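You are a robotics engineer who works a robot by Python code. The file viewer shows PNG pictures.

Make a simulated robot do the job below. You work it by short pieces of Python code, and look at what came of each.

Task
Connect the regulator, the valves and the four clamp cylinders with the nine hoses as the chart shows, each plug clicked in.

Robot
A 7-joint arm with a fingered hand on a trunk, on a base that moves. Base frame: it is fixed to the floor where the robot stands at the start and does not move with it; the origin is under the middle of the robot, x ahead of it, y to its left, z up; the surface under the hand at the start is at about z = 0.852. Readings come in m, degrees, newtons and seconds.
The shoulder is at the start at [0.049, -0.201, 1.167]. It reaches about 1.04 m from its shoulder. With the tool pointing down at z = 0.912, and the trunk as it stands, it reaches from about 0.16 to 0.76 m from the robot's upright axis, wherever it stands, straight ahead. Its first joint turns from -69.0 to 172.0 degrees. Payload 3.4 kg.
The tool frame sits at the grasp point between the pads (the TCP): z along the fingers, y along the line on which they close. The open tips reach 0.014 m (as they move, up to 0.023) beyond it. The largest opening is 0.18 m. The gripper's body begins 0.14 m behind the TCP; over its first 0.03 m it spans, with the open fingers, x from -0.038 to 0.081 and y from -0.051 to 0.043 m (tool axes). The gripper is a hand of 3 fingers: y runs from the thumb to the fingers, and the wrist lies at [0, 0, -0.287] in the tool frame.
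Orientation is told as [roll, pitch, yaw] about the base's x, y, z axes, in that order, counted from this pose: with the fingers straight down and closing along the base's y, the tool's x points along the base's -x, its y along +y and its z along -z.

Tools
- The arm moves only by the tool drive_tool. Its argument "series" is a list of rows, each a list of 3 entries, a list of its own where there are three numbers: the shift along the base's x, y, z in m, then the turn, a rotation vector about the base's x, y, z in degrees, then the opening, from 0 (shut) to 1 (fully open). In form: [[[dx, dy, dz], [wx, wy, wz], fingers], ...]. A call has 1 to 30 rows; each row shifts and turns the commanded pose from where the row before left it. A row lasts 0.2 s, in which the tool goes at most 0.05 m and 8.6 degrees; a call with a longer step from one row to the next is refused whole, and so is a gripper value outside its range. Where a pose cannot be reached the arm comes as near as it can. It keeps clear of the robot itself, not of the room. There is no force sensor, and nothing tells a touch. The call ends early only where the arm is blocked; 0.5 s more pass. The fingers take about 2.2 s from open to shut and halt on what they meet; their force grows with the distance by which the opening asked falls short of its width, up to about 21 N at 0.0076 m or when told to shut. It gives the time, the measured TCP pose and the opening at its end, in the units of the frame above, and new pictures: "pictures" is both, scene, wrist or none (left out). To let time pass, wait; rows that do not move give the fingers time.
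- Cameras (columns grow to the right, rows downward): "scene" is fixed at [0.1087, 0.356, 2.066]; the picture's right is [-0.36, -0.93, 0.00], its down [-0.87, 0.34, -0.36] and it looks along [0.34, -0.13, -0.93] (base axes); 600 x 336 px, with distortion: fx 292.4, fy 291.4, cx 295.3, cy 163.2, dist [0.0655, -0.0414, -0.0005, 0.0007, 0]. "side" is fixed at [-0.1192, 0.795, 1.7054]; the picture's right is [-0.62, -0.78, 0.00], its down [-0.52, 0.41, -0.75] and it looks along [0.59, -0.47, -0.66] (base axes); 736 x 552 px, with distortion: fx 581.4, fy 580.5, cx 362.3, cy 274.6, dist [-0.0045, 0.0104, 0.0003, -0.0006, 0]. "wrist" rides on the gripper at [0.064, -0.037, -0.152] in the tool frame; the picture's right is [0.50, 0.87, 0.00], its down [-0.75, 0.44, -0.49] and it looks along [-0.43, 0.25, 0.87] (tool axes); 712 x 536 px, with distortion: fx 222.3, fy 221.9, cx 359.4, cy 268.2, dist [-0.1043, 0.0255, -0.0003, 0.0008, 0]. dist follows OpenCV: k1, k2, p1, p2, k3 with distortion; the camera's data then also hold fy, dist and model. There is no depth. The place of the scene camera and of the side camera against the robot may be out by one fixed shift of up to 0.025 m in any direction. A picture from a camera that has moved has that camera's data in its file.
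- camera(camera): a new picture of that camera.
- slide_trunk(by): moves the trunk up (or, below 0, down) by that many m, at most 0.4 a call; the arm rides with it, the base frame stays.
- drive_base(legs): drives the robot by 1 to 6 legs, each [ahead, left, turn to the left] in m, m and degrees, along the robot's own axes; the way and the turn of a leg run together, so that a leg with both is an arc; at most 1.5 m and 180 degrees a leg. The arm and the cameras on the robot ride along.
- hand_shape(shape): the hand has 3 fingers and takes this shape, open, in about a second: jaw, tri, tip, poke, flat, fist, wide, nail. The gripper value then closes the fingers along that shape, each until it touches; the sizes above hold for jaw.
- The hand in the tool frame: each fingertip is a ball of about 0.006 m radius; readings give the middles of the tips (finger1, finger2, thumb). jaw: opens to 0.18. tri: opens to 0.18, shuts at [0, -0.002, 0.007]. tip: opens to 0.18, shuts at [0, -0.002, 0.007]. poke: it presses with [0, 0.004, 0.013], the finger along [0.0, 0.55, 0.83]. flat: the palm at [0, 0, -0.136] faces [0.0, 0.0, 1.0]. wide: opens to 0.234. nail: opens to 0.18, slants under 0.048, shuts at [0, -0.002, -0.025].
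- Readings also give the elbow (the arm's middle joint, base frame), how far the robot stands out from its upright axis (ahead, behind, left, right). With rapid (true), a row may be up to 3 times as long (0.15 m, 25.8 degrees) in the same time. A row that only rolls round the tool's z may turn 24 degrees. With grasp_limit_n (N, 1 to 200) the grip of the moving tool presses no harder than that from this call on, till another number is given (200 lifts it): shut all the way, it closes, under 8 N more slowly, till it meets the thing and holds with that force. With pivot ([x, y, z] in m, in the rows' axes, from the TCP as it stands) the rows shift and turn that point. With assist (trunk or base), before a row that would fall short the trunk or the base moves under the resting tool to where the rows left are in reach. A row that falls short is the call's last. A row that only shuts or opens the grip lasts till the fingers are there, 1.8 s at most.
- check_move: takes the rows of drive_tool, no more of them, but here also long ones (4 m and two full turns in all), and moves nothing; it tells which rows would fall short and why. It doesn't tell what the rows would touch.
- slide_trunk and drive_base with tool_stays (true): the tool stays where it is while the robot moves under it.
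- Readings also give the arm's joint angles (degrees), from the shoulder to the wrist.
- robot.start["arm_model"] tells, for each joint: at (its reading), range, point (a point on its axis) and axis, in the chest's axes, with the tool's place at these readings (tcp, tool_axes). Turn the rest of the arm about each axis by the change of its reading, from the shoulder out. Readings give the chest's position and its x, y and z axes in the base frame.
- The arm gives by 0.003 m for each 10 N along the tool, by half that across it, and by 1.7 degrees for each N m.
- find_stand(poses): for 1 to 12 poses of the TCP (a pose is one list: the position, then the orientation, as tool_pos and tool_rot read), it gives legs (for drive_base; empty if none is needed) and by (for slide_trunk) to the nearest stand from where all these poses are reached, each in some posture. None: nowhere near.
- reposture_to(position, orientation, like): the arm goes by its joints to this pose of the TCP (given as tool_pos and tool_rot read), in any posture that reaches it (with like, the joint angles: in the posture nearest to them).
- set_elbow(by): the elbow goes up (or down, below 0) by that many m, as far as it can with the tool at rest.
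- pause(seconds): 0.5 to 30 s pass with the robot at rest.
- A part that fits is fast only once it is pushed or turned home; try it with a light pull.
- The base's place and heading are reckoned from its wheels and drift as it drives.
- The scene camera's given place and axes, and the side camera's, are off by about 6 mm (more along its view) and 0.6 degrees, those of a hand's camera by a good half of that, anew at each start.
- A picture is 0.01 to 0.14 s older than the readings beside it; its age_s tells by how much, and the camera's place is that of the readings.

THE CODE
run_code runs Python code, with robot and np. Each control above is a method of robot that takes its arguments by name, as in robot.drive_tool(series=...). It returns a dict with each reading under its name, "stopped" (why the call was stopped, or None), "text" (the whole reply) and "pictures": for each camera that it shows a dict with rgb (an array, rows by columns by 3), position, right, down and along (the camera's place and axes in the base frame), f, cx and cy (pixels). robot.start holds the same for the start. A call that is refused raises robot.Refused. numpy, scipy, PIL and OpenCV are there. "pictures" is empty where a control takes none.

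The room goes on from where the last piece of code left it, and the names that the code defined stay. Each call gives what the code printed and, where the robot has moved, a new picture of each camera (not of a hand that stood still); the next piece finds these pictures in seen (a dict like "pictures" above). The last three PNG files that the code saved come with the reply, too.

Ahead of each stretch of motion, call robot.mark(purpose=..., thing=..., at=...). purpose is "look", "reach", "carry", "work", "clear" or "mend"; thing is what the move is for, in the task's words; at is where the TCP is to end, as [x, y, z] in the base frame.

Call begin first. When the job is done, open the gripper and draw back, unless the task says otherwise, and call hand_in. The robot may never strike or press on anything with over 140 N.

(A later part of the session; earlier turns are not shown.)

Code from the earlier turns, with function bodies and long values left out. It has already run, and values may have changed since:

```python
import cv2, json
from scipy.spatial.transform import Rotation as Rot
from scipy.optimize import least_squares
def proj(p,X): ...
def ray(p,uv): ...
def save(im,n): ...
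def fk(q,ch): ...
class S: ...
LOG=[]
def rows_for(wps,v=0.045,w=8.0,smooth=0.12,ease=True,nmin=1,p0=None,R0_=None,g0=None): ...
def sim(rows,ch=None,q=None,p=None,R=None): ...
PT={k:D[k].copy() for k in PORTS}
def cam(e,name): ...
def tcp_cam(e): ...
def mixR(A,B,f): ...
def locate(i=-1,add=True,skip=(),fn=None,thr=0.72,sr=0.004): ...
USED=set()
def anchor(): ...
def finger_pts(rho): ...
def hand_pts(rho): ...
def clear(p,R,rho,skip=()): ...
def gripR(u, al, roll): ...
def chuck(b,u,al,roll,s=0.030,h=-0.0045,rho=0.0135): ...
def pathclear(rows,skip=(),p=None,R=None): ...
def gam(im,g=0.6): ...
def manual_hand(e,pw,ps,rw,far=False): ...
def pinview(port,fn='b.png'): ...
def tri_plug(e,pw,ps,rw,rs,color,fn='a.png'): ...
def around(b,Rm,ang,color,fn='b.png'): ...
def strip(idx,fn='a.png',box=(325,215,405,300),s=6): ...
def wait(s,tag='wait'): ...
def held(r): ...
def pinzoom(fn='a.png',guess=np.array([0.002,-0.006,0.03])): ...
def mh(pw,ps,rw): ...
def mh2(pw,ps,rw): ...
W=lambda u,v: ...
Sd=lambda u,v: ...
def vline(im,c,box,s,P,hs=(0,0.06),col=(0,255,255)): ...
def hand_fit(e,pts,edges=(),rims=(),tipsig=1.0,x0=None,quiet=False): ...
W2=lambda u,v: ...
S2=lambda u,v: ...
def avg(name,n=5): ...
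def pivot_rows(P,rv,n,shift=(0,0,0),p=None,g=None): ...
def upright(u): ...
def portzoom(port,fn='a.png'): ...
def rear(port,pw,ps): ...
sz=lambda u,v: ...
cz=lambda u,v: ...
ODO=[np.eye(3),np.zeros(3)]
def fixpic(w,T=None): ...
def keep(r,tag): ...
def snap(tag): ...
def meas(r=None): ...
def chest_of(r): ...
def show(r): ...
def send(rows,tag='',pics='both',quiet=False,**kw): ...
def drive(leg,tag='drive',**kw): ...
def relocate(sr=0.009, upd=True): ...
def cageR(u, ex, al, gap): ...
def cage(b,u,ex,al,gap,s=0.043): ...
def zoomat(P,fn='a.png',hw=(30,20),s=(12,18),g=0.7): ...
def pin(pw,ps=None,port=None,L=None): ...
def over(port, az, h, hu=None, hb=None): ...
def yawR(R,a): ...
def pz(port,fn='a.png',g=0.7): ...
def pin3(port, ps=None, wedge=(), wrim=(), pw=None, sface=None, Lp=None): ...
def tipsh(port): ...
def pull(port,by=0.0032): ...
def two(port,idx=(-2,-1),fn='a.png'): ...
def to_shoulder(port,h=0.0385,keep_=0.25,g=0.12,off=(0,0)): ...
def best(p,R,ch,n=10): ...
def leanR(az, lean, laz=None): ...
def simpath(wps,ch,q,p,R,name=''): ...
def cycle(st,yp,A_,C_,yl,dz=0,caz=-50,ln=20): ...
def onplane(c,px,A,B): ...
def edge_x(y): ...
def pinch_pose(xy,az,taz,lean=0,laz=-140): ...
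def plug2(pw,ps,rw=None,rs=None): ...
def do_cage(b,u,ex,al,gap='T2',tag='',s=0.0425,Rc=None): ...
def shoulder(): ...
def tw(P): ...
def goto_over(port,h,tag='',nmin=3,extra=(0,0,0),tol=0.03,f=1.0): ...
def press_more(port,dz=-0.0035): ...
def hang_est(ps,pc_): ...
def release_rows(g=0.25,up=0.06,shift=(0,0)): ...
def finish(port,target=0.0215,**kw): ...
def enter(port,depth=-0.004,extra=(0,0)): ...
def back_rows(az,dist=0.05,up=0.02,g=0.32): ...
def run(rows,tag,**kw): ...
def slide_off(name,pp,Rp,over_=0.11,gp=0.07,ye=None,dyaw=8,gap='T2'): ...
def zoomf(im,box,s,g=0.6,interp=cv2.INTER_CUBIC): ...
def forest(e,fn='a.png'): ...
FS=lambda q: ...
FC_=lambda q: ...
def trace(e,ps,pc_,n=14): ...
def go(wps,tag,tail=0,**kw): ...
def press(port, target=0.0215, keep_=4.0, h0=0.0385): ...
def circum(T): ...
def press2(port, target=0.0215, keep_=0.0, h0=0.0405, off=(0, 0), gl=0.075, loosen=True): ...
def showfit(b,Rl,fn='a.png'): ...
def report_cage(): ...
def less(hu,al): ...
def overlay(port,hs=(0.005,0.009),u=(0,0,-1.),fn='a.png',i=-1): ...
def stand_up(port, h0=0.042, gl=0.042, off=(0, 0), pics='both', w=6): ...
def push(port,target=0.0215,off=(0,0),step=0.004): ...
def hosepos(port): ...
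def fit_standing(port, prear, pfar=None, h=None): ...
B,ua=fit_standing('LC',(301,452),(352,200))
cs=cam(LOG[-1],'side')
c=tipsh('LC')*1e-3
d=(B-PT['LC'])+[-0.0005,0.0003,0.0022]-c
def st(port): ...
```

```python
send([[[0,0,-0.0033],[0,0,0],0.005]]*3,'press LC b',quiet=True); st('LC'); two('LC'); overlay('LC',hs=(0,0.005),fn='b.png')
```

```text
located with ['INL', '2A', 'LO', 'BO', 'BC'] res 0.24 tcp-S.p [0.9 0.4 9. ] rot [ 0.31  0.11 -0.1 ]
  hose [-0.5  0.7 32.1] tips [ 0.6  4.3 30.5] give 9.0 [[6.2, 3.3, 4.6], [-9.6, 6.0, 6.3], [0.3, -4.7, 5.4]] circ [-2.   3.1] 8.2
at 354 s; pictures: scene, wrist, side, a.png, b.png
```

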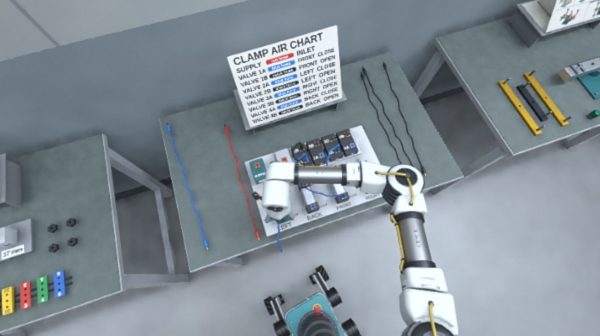

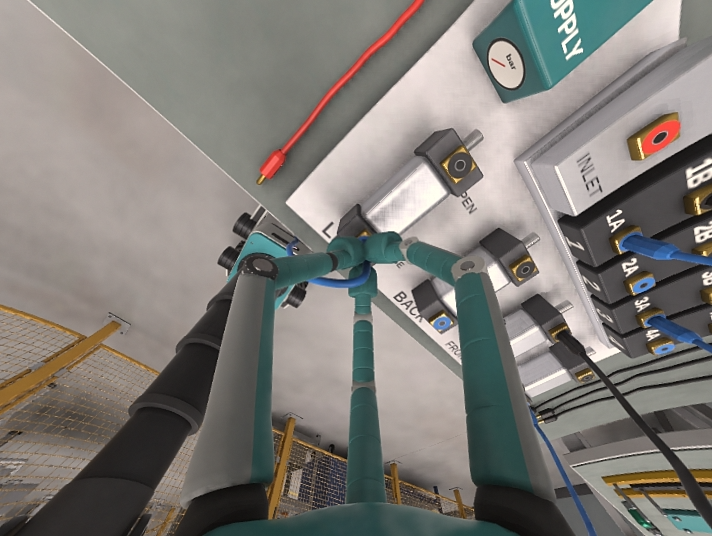

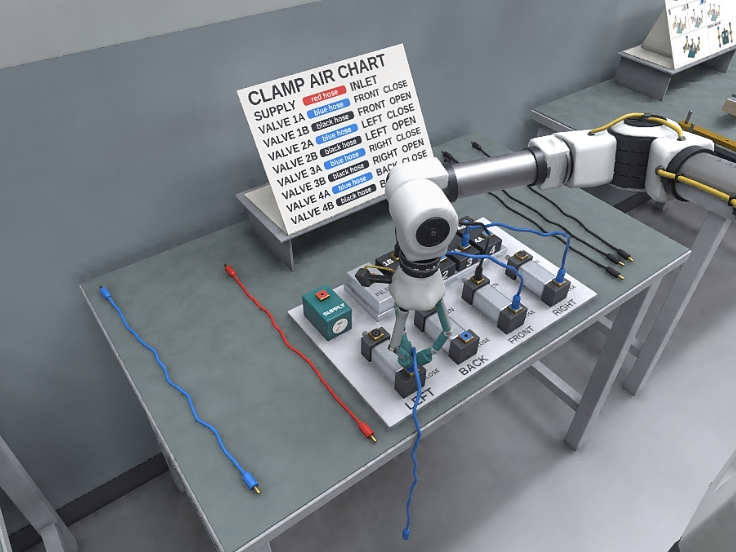

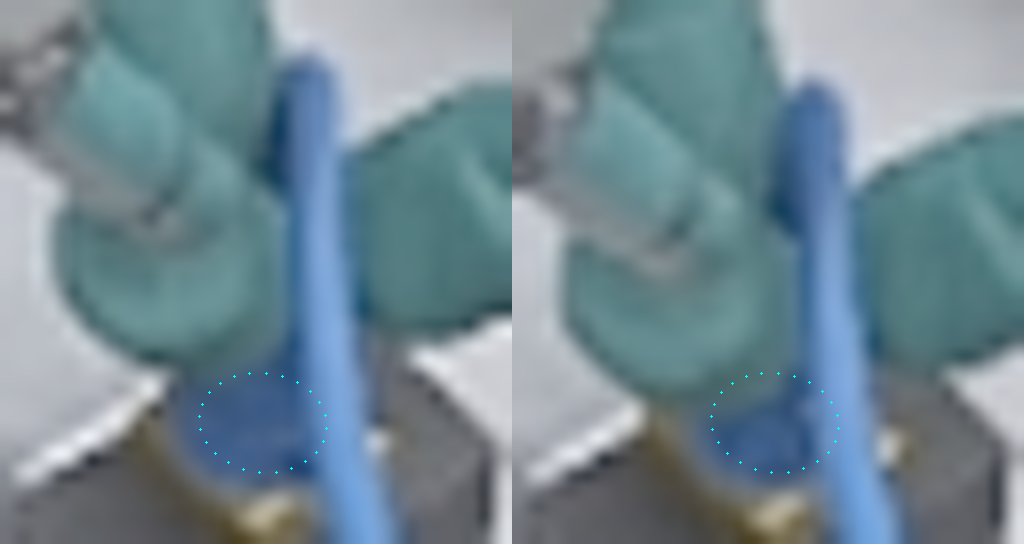

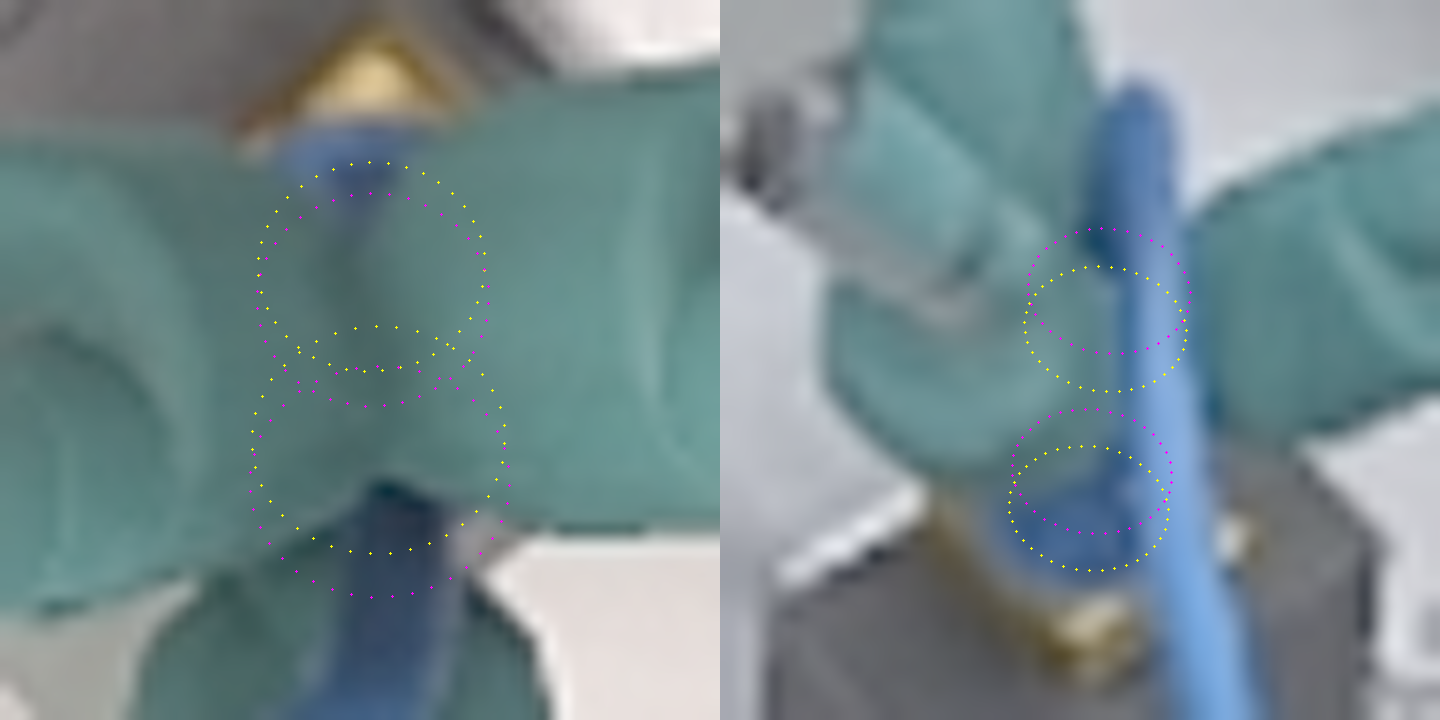

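```python
robot.mark(purpose='work',thing='light pull on the plug in LEFT CLOSE',at=(PT['LC']+[0,0,0.042]).tolist())
pull('LC',by=0.0045); overlay('LC',hs=(0,0.005))
```

```text
located with ['INL', '2A', 'LO', 'BO', 'BC'] res 0.2 tcp-S.p [ 1.5 -0.2  3.2] rot [ 0.23  0.13 -0.03]
  pulled: tips [ 1.2  3.7 39.2] give 3.2 mm
at 356 s; pictures: scene, wrist, side, a.png
```

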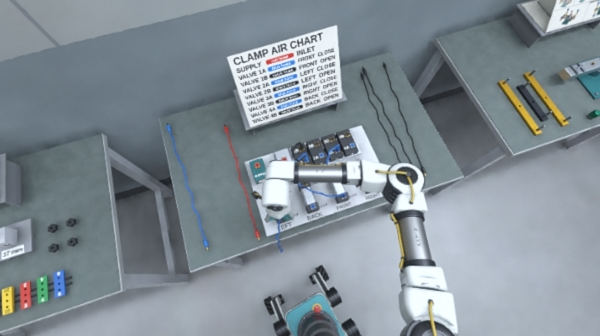

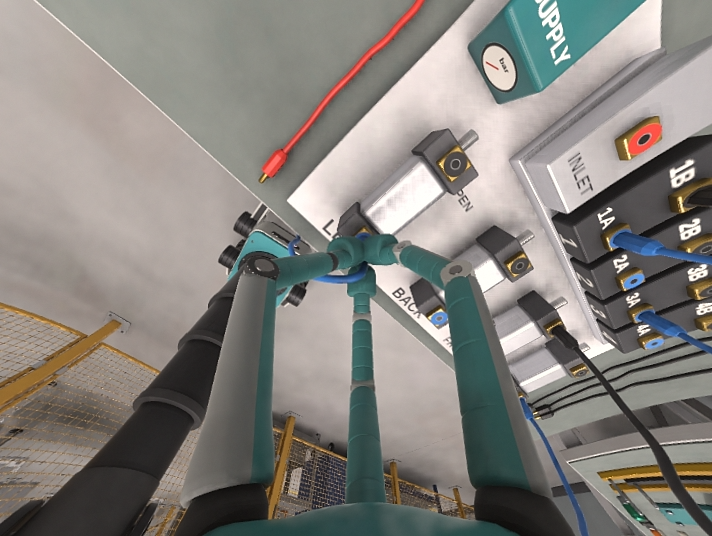

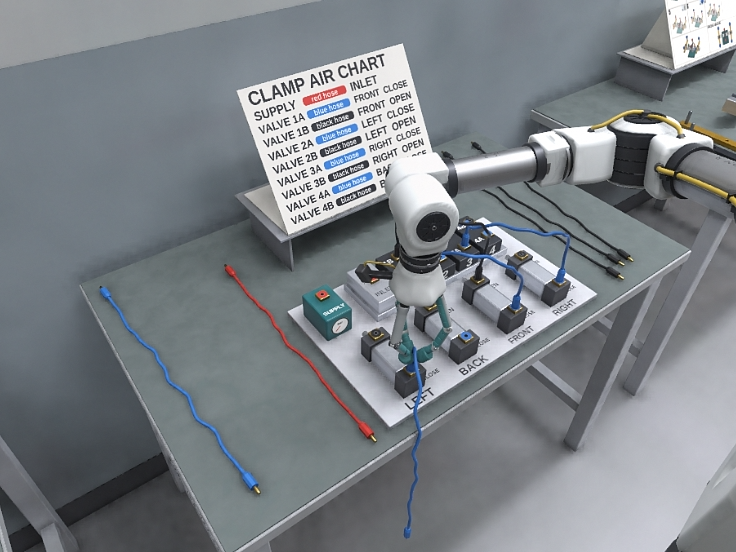

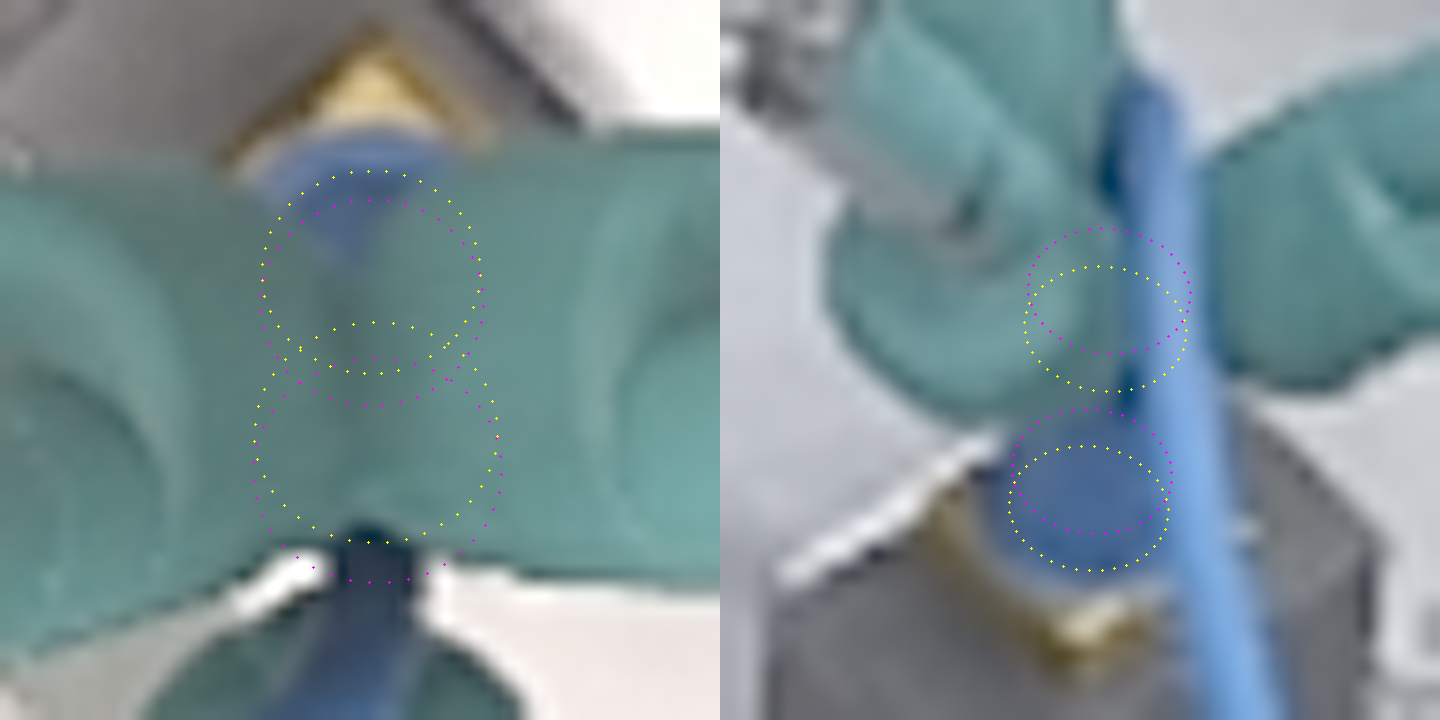

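```python
print((np.array(S.r['fingertips'])*1e3).round(1).tolist(),S.r['gripper_width'],hosepos('LC'))
e=LOG[-1]
A=zoomf(e['pics']['side']['rgb'],(380,492,440,552),10,0.75); B_=zoomf(e['pics']['scene']['rgb'],(260,215,310,265),12,0.75); save(np.hstack([A,B_]),'a.png')
print(meas()[0]-S.p, e['tcp'][0]-S.p)
```

```text
[[5.5, 2.9, 8.7], [-11.1, 4.4, 8.0], [-0.1, -5.8, 6.2]] 0.0 [-0.0011  0.0008  0.0386]
[0.0011 0.0002 0.0029] [ 0.0015 -0.0002  0.0032]
at 356 s; pictures: a.png
```

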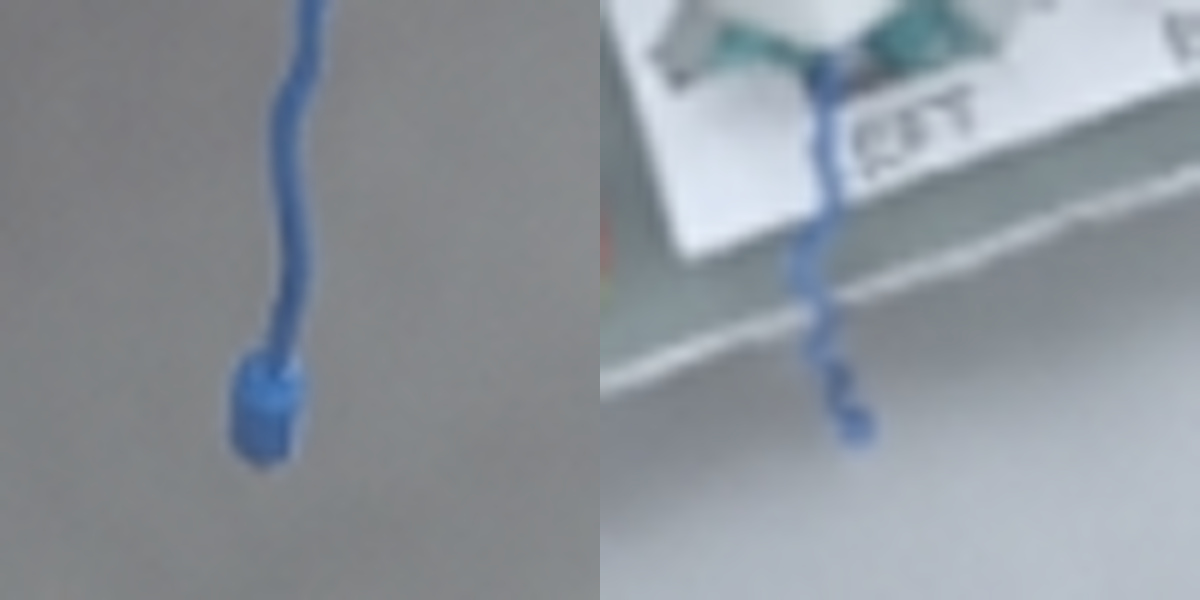

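```python
USED.add('LC'); anchor()
M=hang_est((406.2,532.5),(280.8,249.7))
u=np.array([-0.1,0,-0.995]); pc,Rc=cage(M+0.024*u,u,[1,0,0],21,'T2'); pre=pc+[-0.022,0,0.03]
rows,p1=release_rows()
R0=S.R.copy()
wps=[(p1+[0.003,0,0.04],R0,0.25,0.025),((0.26,0.31,1.04),yawR(R0,-35),0.25),((0.14,0.33,0.98),yawR(R0,-85),0.22),((0.115,pre[1],0.78),mixR(yawR(R0,-140),Rc,0.6),0.2),((0.13,pre[1],pre[2]+0.06),Rc,0.2),(pre,Rc,0.2,0.025)]
rr=rows+rows_for(wps,p0=p1,g0=0.25,smooth=0.1)
pathclear(rr); q,_,_=sim(rr); print(pre,edge_x(pre[1]),len(rr), robot.check_move(series=rr[:30])['text'][:600])
print(np.array(fk(q,chest_of(S.r))[2]).round(3))
```

```text
hanging plug middle [0.2559 0.3877 0.4812] [[-0.6, -0.2], [0.2, 0.2]]
  least clearance 30.8 mm ('pLC', 24) row 0 of 34
sim n 34 q [  39.   16.  -97.   66. -152.   53.  146.] worst 0.0002 margin 4 elbow [0.13 0.12 1.05]
[0.234  0.3877 0.5368] 0.2630995125946284 34 every row is in reach
fingertips at the last pose, as now bent (base frame): [[0.155, 0.388, 0.569], [0.166, 0.397, 0.573], [0.162, 0.384, 0.573]]
[[-0.126  0.233  1.346]
 [-0.116  0.159  1.346]
 [-0.042  0.137  1.26 ]
 [ 0.127  0.117  1.049]
 [ 0.171  0.19   0.967]
 [ 0.158  0.388  0.814]
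 [ 0.173  0.388  0.761]]
at 356 s; pictures: scene, wrist, side
```

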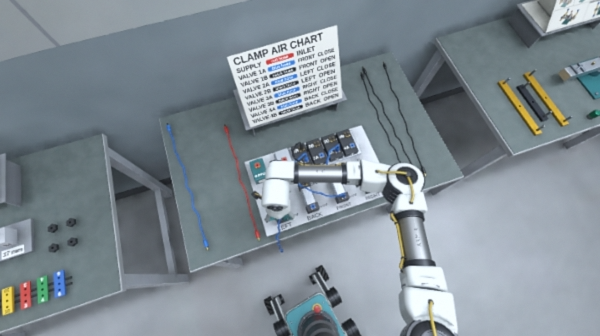

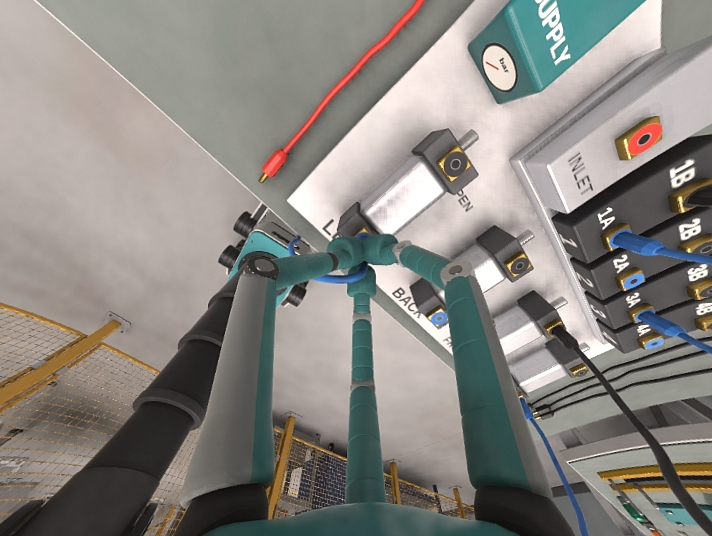

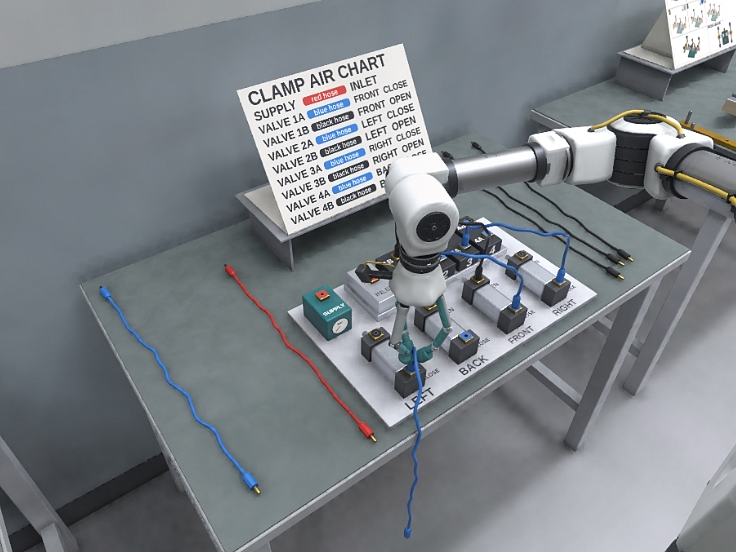

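```python
u=np.array([-0.04,0,-1.0]); u/=np.linalg.norm(u); pc,Rc=cage(M+0.024*u,u,[1,0,0],20,'T2'); pre=pc+[-0.025,0,0.03]
wps=[(p1+[0.003,0,0.04],R0,0.25,0.025),((0.26,0.32,1.03),yawR(R0,-35),0.25),((0.15,0.35,0.97),yawR(R0,-85),0.22),((0.14,pre[1],0.78),mixR(yawR(R0,-140),Rc,0.6),0.2),((0.17,pre[1],pre[2]+0.05),Rc,0.2),(pre,Rc,0.2,0.025)]
rr=rows+rows_for(wps,p0=p1,g0=0.25,smooth=0.1); pathclear(rr); print(len(rr))
def merged(rr,k=2):
    out=[]
    for i in range(0,len(rr),k):
        part=rr[i:i+k]; Rm=Rot.identity()
        for d,w,g in part: Rm=Rot.from_rotvec(np.radians(w))*Rm
        out.append([(ODO[0].T@np.sum([x[0] for x in part],0)).tolist(),(ODO[0].T@np.degrees(Rm.as_rotvec())).tolist(),part[-1][2]])
    return out
o=robot.check_move(series=merged(rr)+[[(pc-pre).tolist(),[0,0,0],0.2]]); print(o['text'][:300])
if 'every row' in o['text']:
    robot.mark(purpose='clear',thing='blue plug in LEFT CLOSE',at=[0.26,0.32,1.03])
    send(rr[:6],'',pics=None,quiet=True)
    robot.mark(purpose='reach',thing='hanging plug of the blue hose from LEFT CLOSE',at=pre.tolist())
    send(rr[6:]+[[[0,0,0],[0,0,0],0.2]],'pre hang b3')
    e=LOG[-1]; e['cam']=cam(e,'wrist'); e['tcp']=tcp_cam(e); zoomat(M,hw=(45,30),s=(8,12))
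```

```text
least clearance 30.8 mm ('pLC', 24) row 0 of 33
33
every row is in reach
fingertips at the last pose, as now bent (base frame): [[0.252, 0.387, 0.495], [0.262, 0.396, 0.499], [0.258, 0.383, 0.499]]
t 365.0 stop None pos [0.2281 0.3861 0.5357] err [-1.4 -1.6 -1.1] rot [  50.2   -0.2 -157.5] w 0.0366 q [33, 18, -88, 70, -161, 57, 144] tips [[21.9, 11.8, 6.9], [-21.1, 12.1, 7.1], [-0.3, -25.6, 6.7]]
at 365 s; pictures: scene, wrist, side, a.png
```

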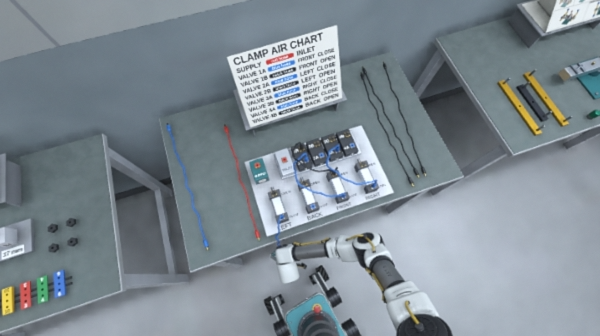

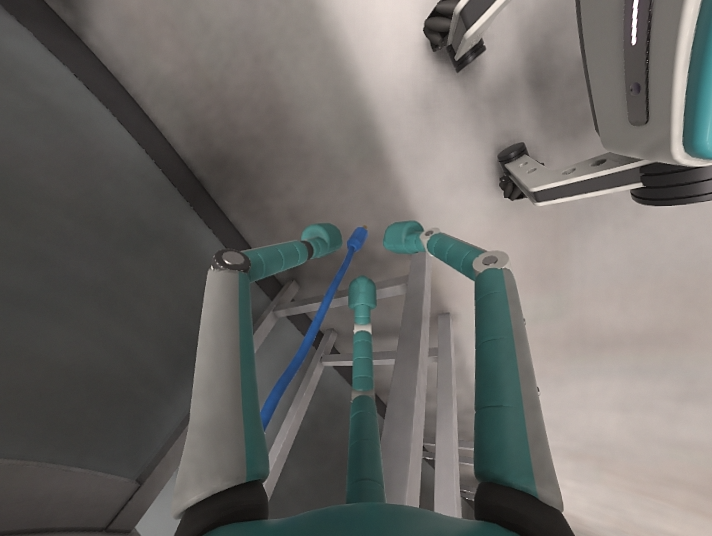

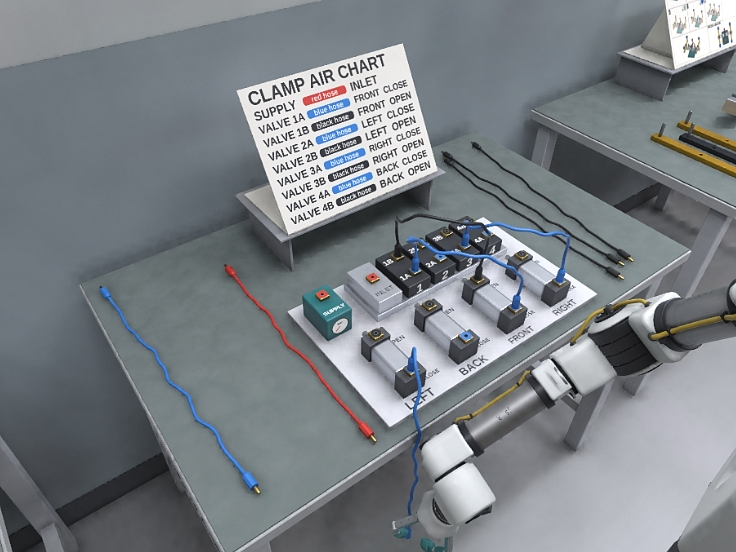

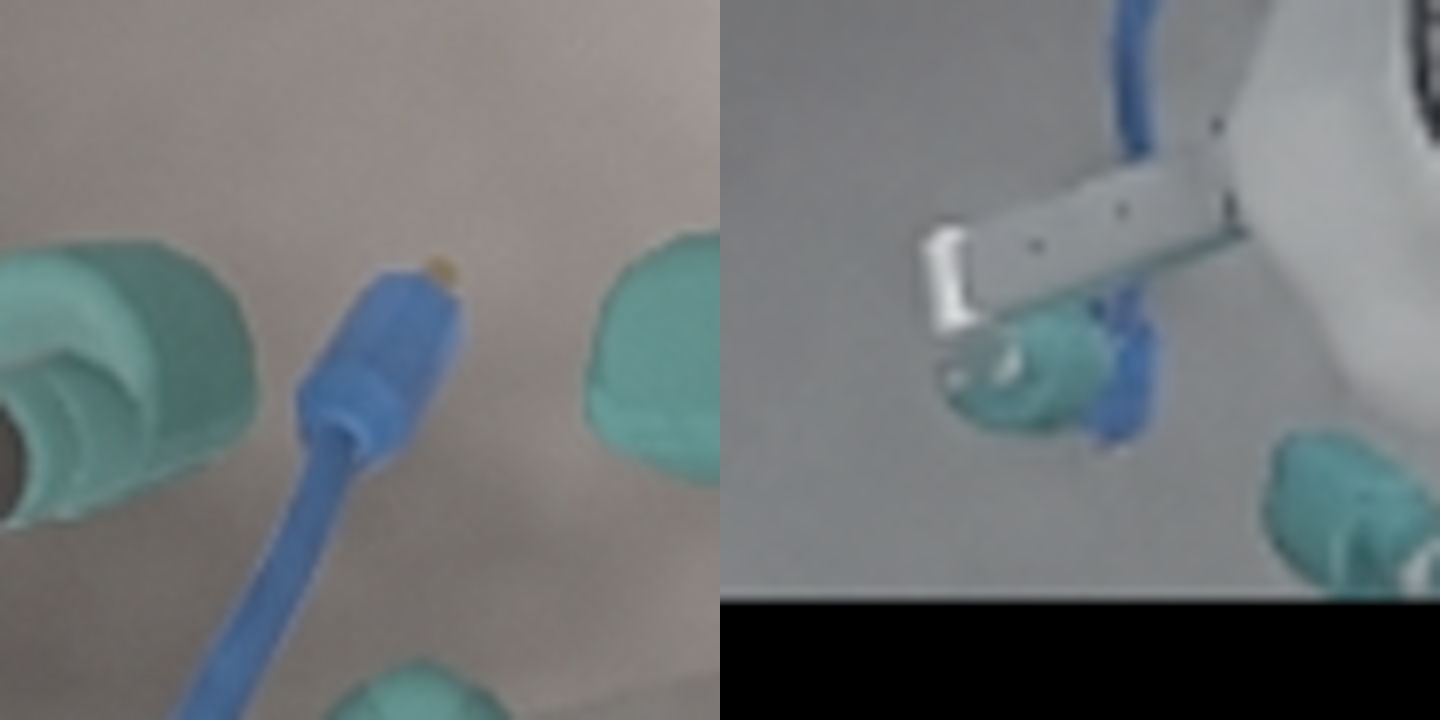

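```python
S.az0,S.pit0=180,85
bh,uh=plug2((440,274),(1107,437),rw=(335,440),rs=(1124,336))
e=LOG[-1]; p,R=e['tcp']; print(R.T@(bh-p),R.T@uh)
cs=cam(e,'side'); T=np.array(e['r']['fingertips'])
for t in T: print((proj(cs,p+R@t)[0]+.5-S.bx[1][:2])*12+[720,0])
e2=LOG[98-1]; print(e2['tag'])
out=[]
for e_ in (LOG[96],LOG[-1]):
    p,R=e_['tcp']; cs=cam(e_,'side'); m=proj(cs,p)[0].astype(int); b_=(int(m[0]-30),int(m[1]-35),int(m[0]+30),int(m[1]+25)); im=zoomf(cs['rgb'],b_,12,0.7)
    for t in np.array(e_['r']['fingertips']):
        X=p+R@t; q=np.round((proj(cs,X)[0]+.5-b_[:2])*12-.5).astype(int); cv2.circle(im,(int(q[0]),int(q[1])),int(0.006*cs['f']/((X-cs['position'])@cs['along'])*12),(255,0,255),1)
    out.append(im); print(e_['tag'])
save(np.hstack(out),'b.png')
```

```text
ball [0.2504 0.3871 0.461 ] az 163 pitch 88 res [-0.6, 0.1, 0.5, 1.1, 0.5, -0.0, -0.5, -1.0, -0.3, 0.1]
[0.0022 0.0028 0.0785] [0.283  0.1719 0.9436]
[1308.6456  470.2102]
[1074.5147  355.8077]
[1260.9022  195.5035]
cage b2b
pre hang b2
pre hang b3
at 365 s; pictures: b.png
```

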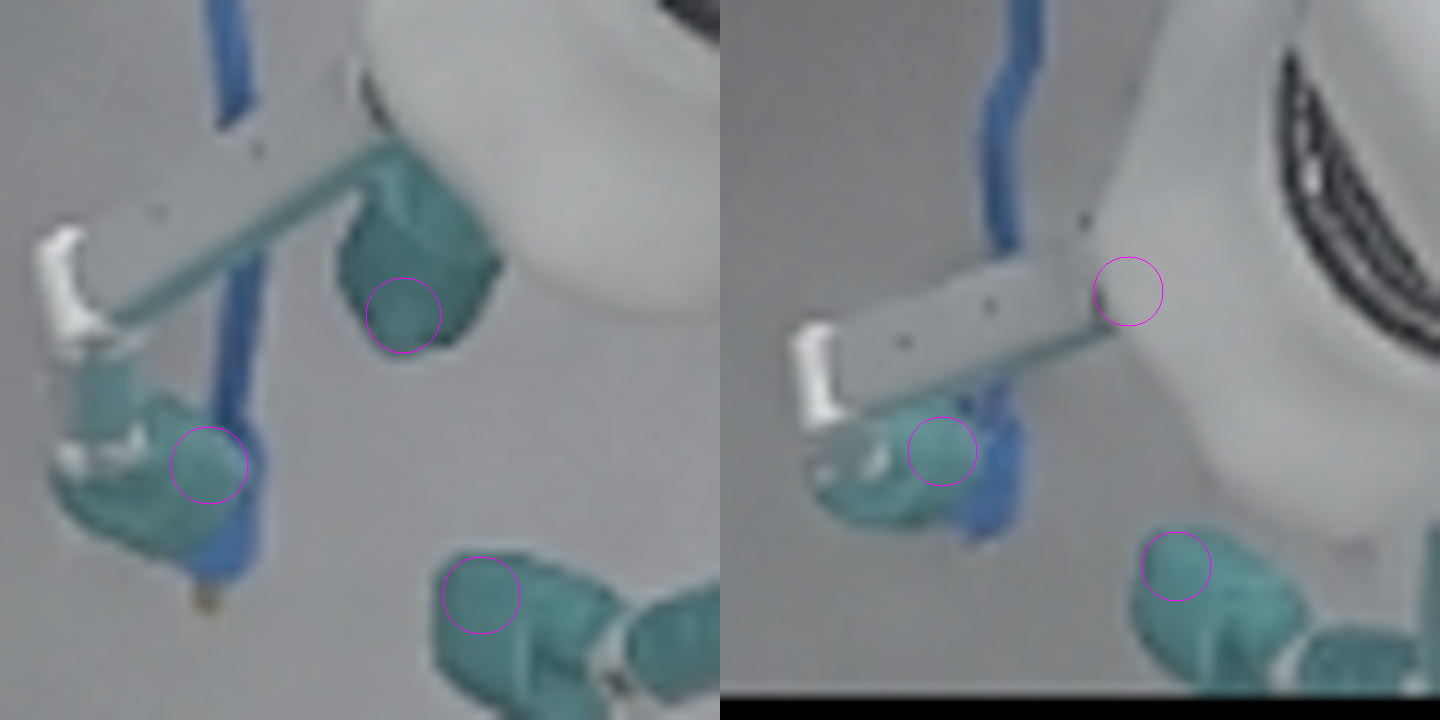

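```python
do_cage(bh,uh,[1,0,0],20,tag='b3b',Rc=S.R.copy(),s=0.0435); report_cage(); pz(None)
```

```text
least clearance 40.7 mm ('table', 76) row 3 of 6
t 367.3 stop None pos [0.2476 0.3879 0.5092] err [-1.9  1.2 -1.9] rot [  50.2   -0.  -157.6] w 0.0047 q [32, 14, -87, 60, -160, 51, 140] tips [[6.8, 4.1, 6.2], [-6.5, 4.2, 7.0], [-0.3, -9.2, 6.3]]
  rho [8.1 7.9 8.9]
  tips [[6.8, 4.1, 6.2], [-6.5, 4.2, 7.0], [-0.3, -9.2, 6.3]] circ [ 0.1 -0.9] 8.3
  predicted ball px [415 283]  predicted ball px [1094  423]
at 367 s; pictures: scene, wrist, side, a.png
```

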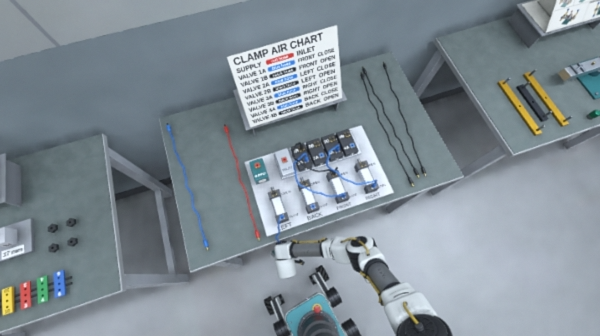

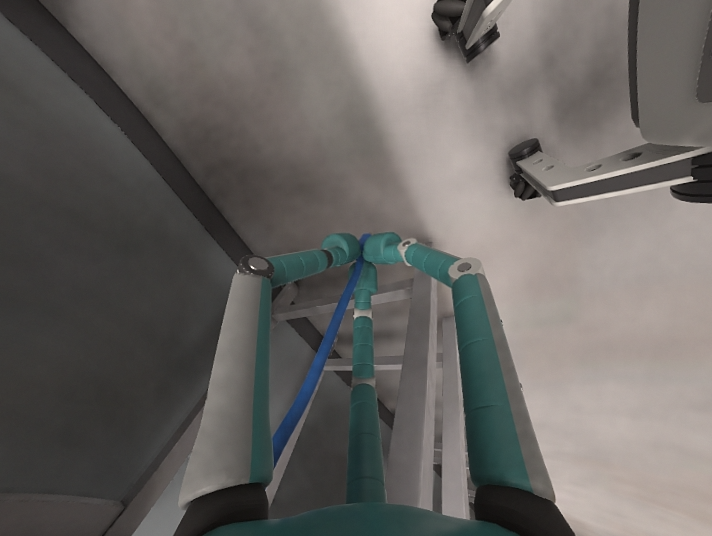

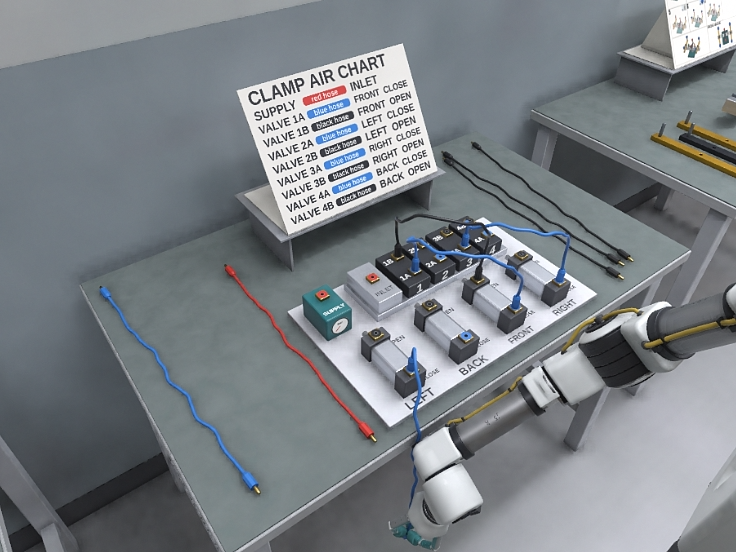

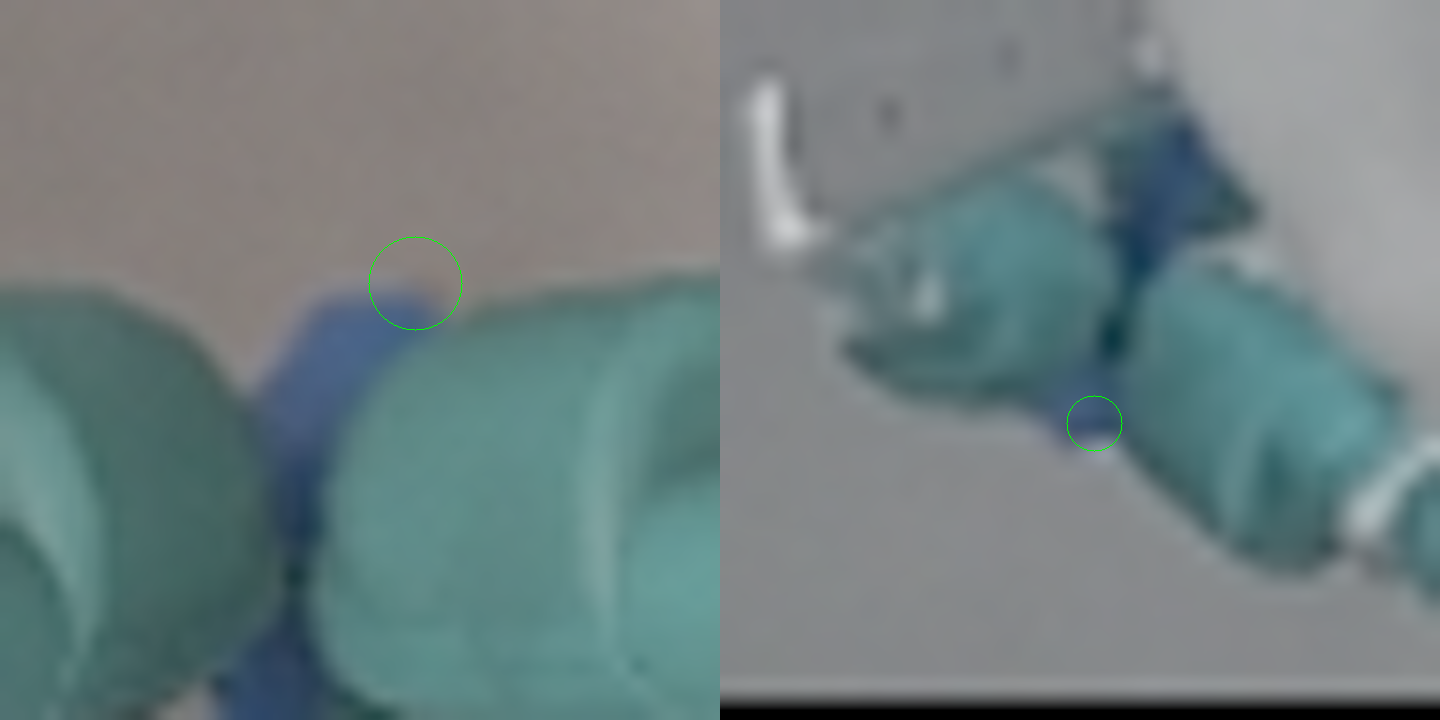

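```python
forest(LOG[-1])
```

```text
at 367 s; pictures: a.png
```

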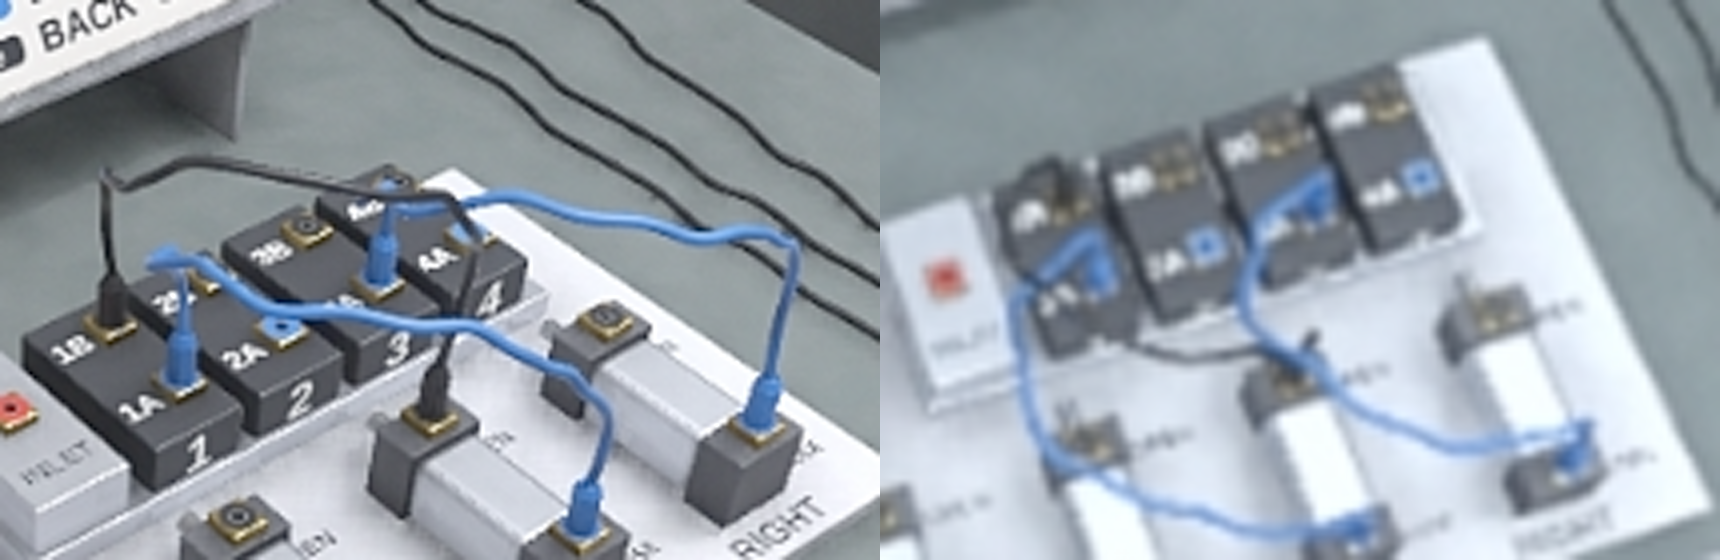

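```python
S.hu=np.array([0.105,0.105,0.989]); S.hu/=np.linalg.norm(S.hu); S.L=0.0455; S.hb=np.array([0,0,0.007])+S.L*S.hu
pI,RI=over('2A',70,0.02); R0=S.R.copy()
wps=[((0.20,0.385,0.60),R0,None,0.035),((0.17,0.35,0.95),leanR(-45,8,180)),((0.22,0.26,1.14),leanR(-5,0)),((0.36,0.15,1.215),leanR(40,0)),((0.51,0.10,1.195),RI),((0.527,0.094,1.07),RI,None,0.035),(pI,RI,None,0.02)]
rr=rows_for(wps,smooth=0.08); pathclear(rr); sim(rr); print(len(rr))
o=robot.check_move(series=merged(rr)); print(o['text'][:300])
if 'every row' in o['text']:
    robot.mark(purpose='carry',thing='blue hose plug to valve 2A',at=pI.tolist())
    k=len(rr)+1-30 if len(rr)+1>30 else 0
    if k: send(rr[:max(k,10)],'',pics=None,quiet=True)
    send(rr[max(k,10) if k else 0:]+[[[0,0,0],[0,0,0],S.g]],'above 2A'); locate(skip=('2A',)); pz('2A')
```

```text
least clearance 45.0 mm ('table', 75) row 0 of 35
sim n 35 q [ 85.  47. -96.  51. -78.  82. -60.] worst 0.0001 margin 5 elbow [ 0.2  -0.06  1.32]
35
every row is in reach
fingertips at the last pose, as now bent (base frame): [[0.525, 0.083, 0.973], [0.512, 0.088, 0.973], [0.523, 0.098, 0.974]]
t 375.8 stop None pos [0.5188 0.0886 0.9782] err [-1.9  1.8 -4.5] rot [12.2 10.8 30.8] w 0.0037 q [78, 47, -80, 54, -90, 87, -57] tips [[5.2, 4.7, 7.1], [-8.2, 4.7, 7.1], [-0.3, -9.2, 6.3]]
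  located with ['SUP', 'INL', '2B', '3B', '4B', '4A'] res 0.17 tcp-S.p [-0.6  1.4 -3.9] rot [-0.01  0.23 -0.1 ]
  predicted ball px [412 284]  predicted ball px [1098  482]
at 376 s; pictures: scene, wrist, side, a.png
```

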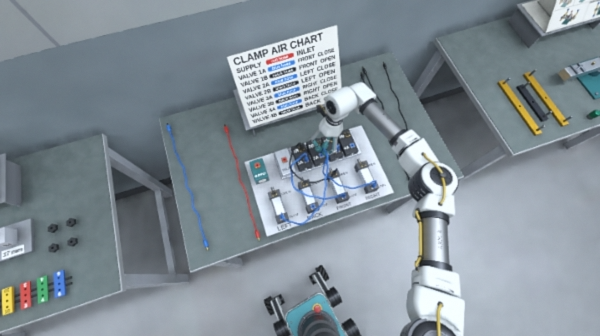

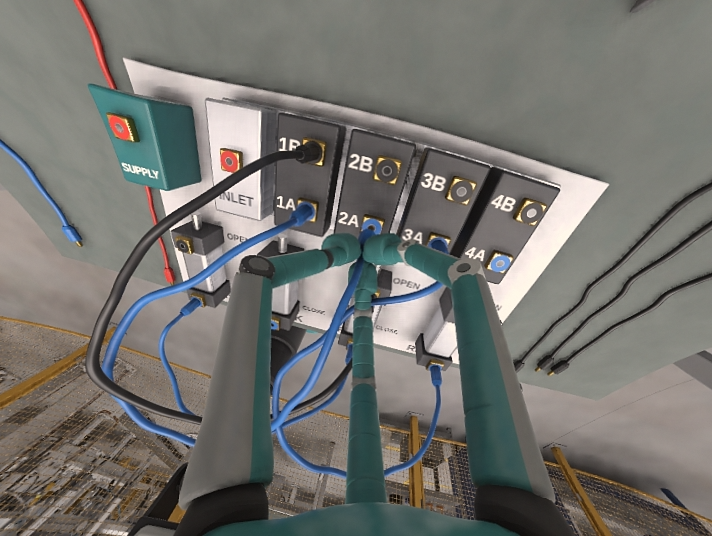

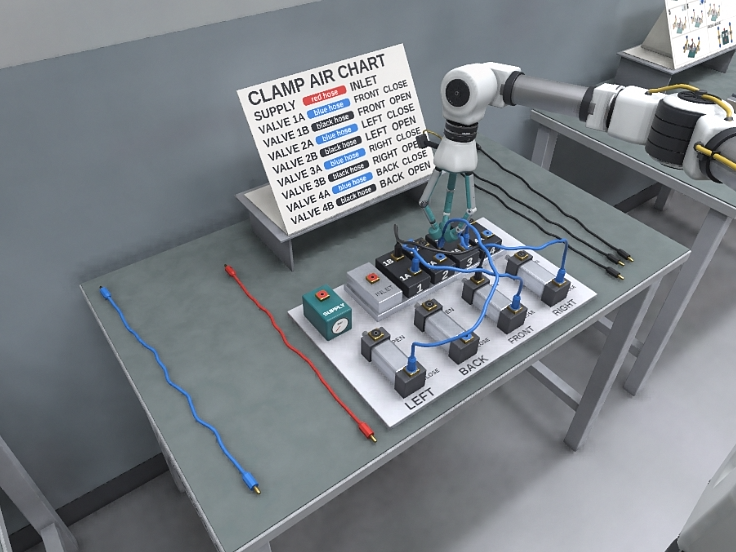

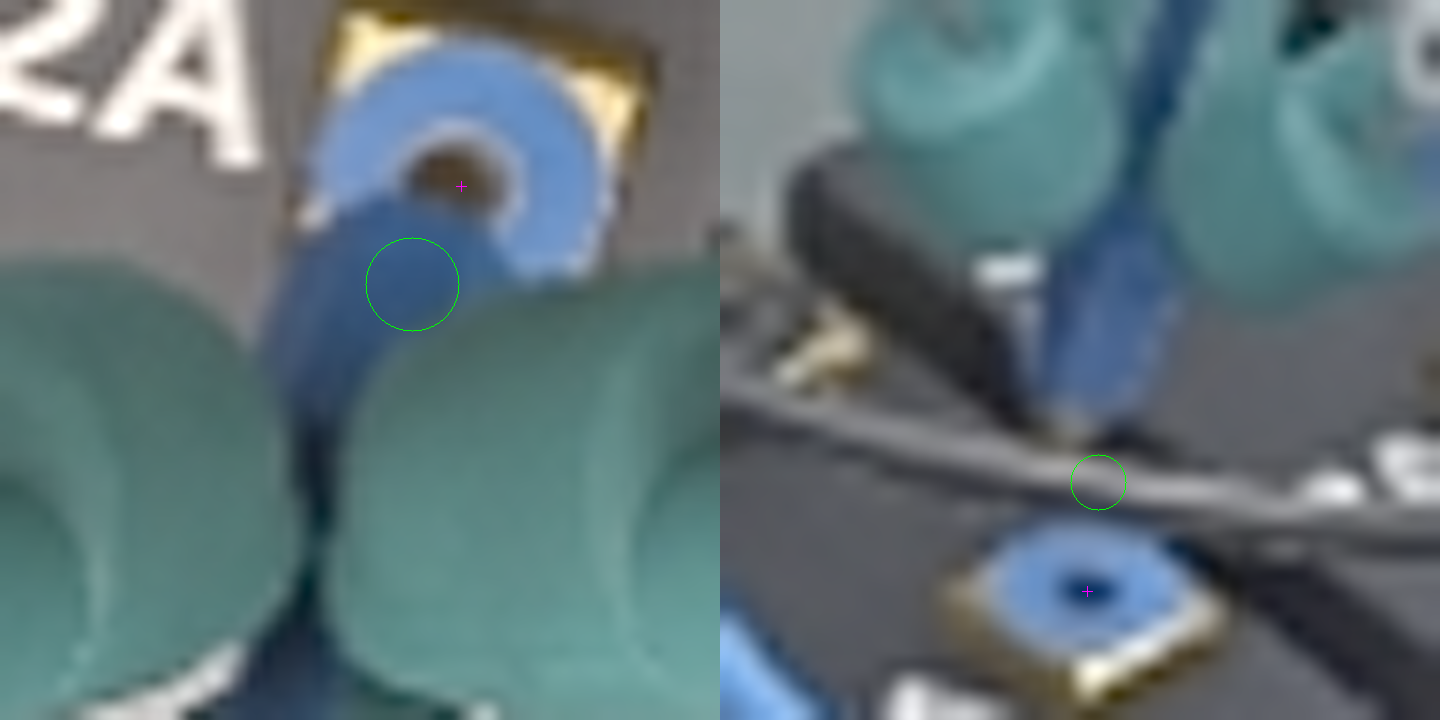

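```python
pin3('2A',pw=(450,197),sface=(1088,383),wrim=[(385,196),(293,255)],wedge=[(265,345)],Lp=0.046)
e=LOG[-1]; p,R=e['tcp']; cs=cam(e,'side'); B=p+R@S.hb; print((proj(cs,B)[0]+.5-S.bx[1][:2])*20+[720,0])
```

```text
hb [10.7  3.6 51.9] L 46.6 alpha 15.1 axis [ 0.138 -0.031 -0.99 ] ball-port [ 5.1  0.5 15.7] sd [0.54 0.31 0.98] res [-0.4, -0.6, 0.5, -1.4, -0.5, -0.9, 0.5, 0.8, -0.1, 1.6]
[1064.1342  453.7331]
at 376 s; pictures: none, as the robot has not moved
```

```python
goto_over('2A',0.0055,f=0.8)
```

```text
t 376.9 stop None pos [0.5212 0.0867 0.9703] err [0.4 0.4 1.5] rot [15.6  9.3 29.6] w 0.0037 q [78, 42, -80, 41, -87, 92, -64] tips [[5.2, 4.7, 7.1], [-6.8, 5.0, 6.7], [-0.3, -9.2, 6.3]]
  located with ['SUP', 'INL', '2B', '3B', '4B', '4A'] res 0.11 tcp-S.p [0.3 0.1 0.6] rot [ 0.06 -0.46 -0.03]
  ball-port [0.7 0.2 6.1] axis [ 0.036 -0.005 -0.999]
  predicted ball px [430 260]  predicted ball px [1087  464]
at 377 s; pictures: scene, wrist, side, a.png
```

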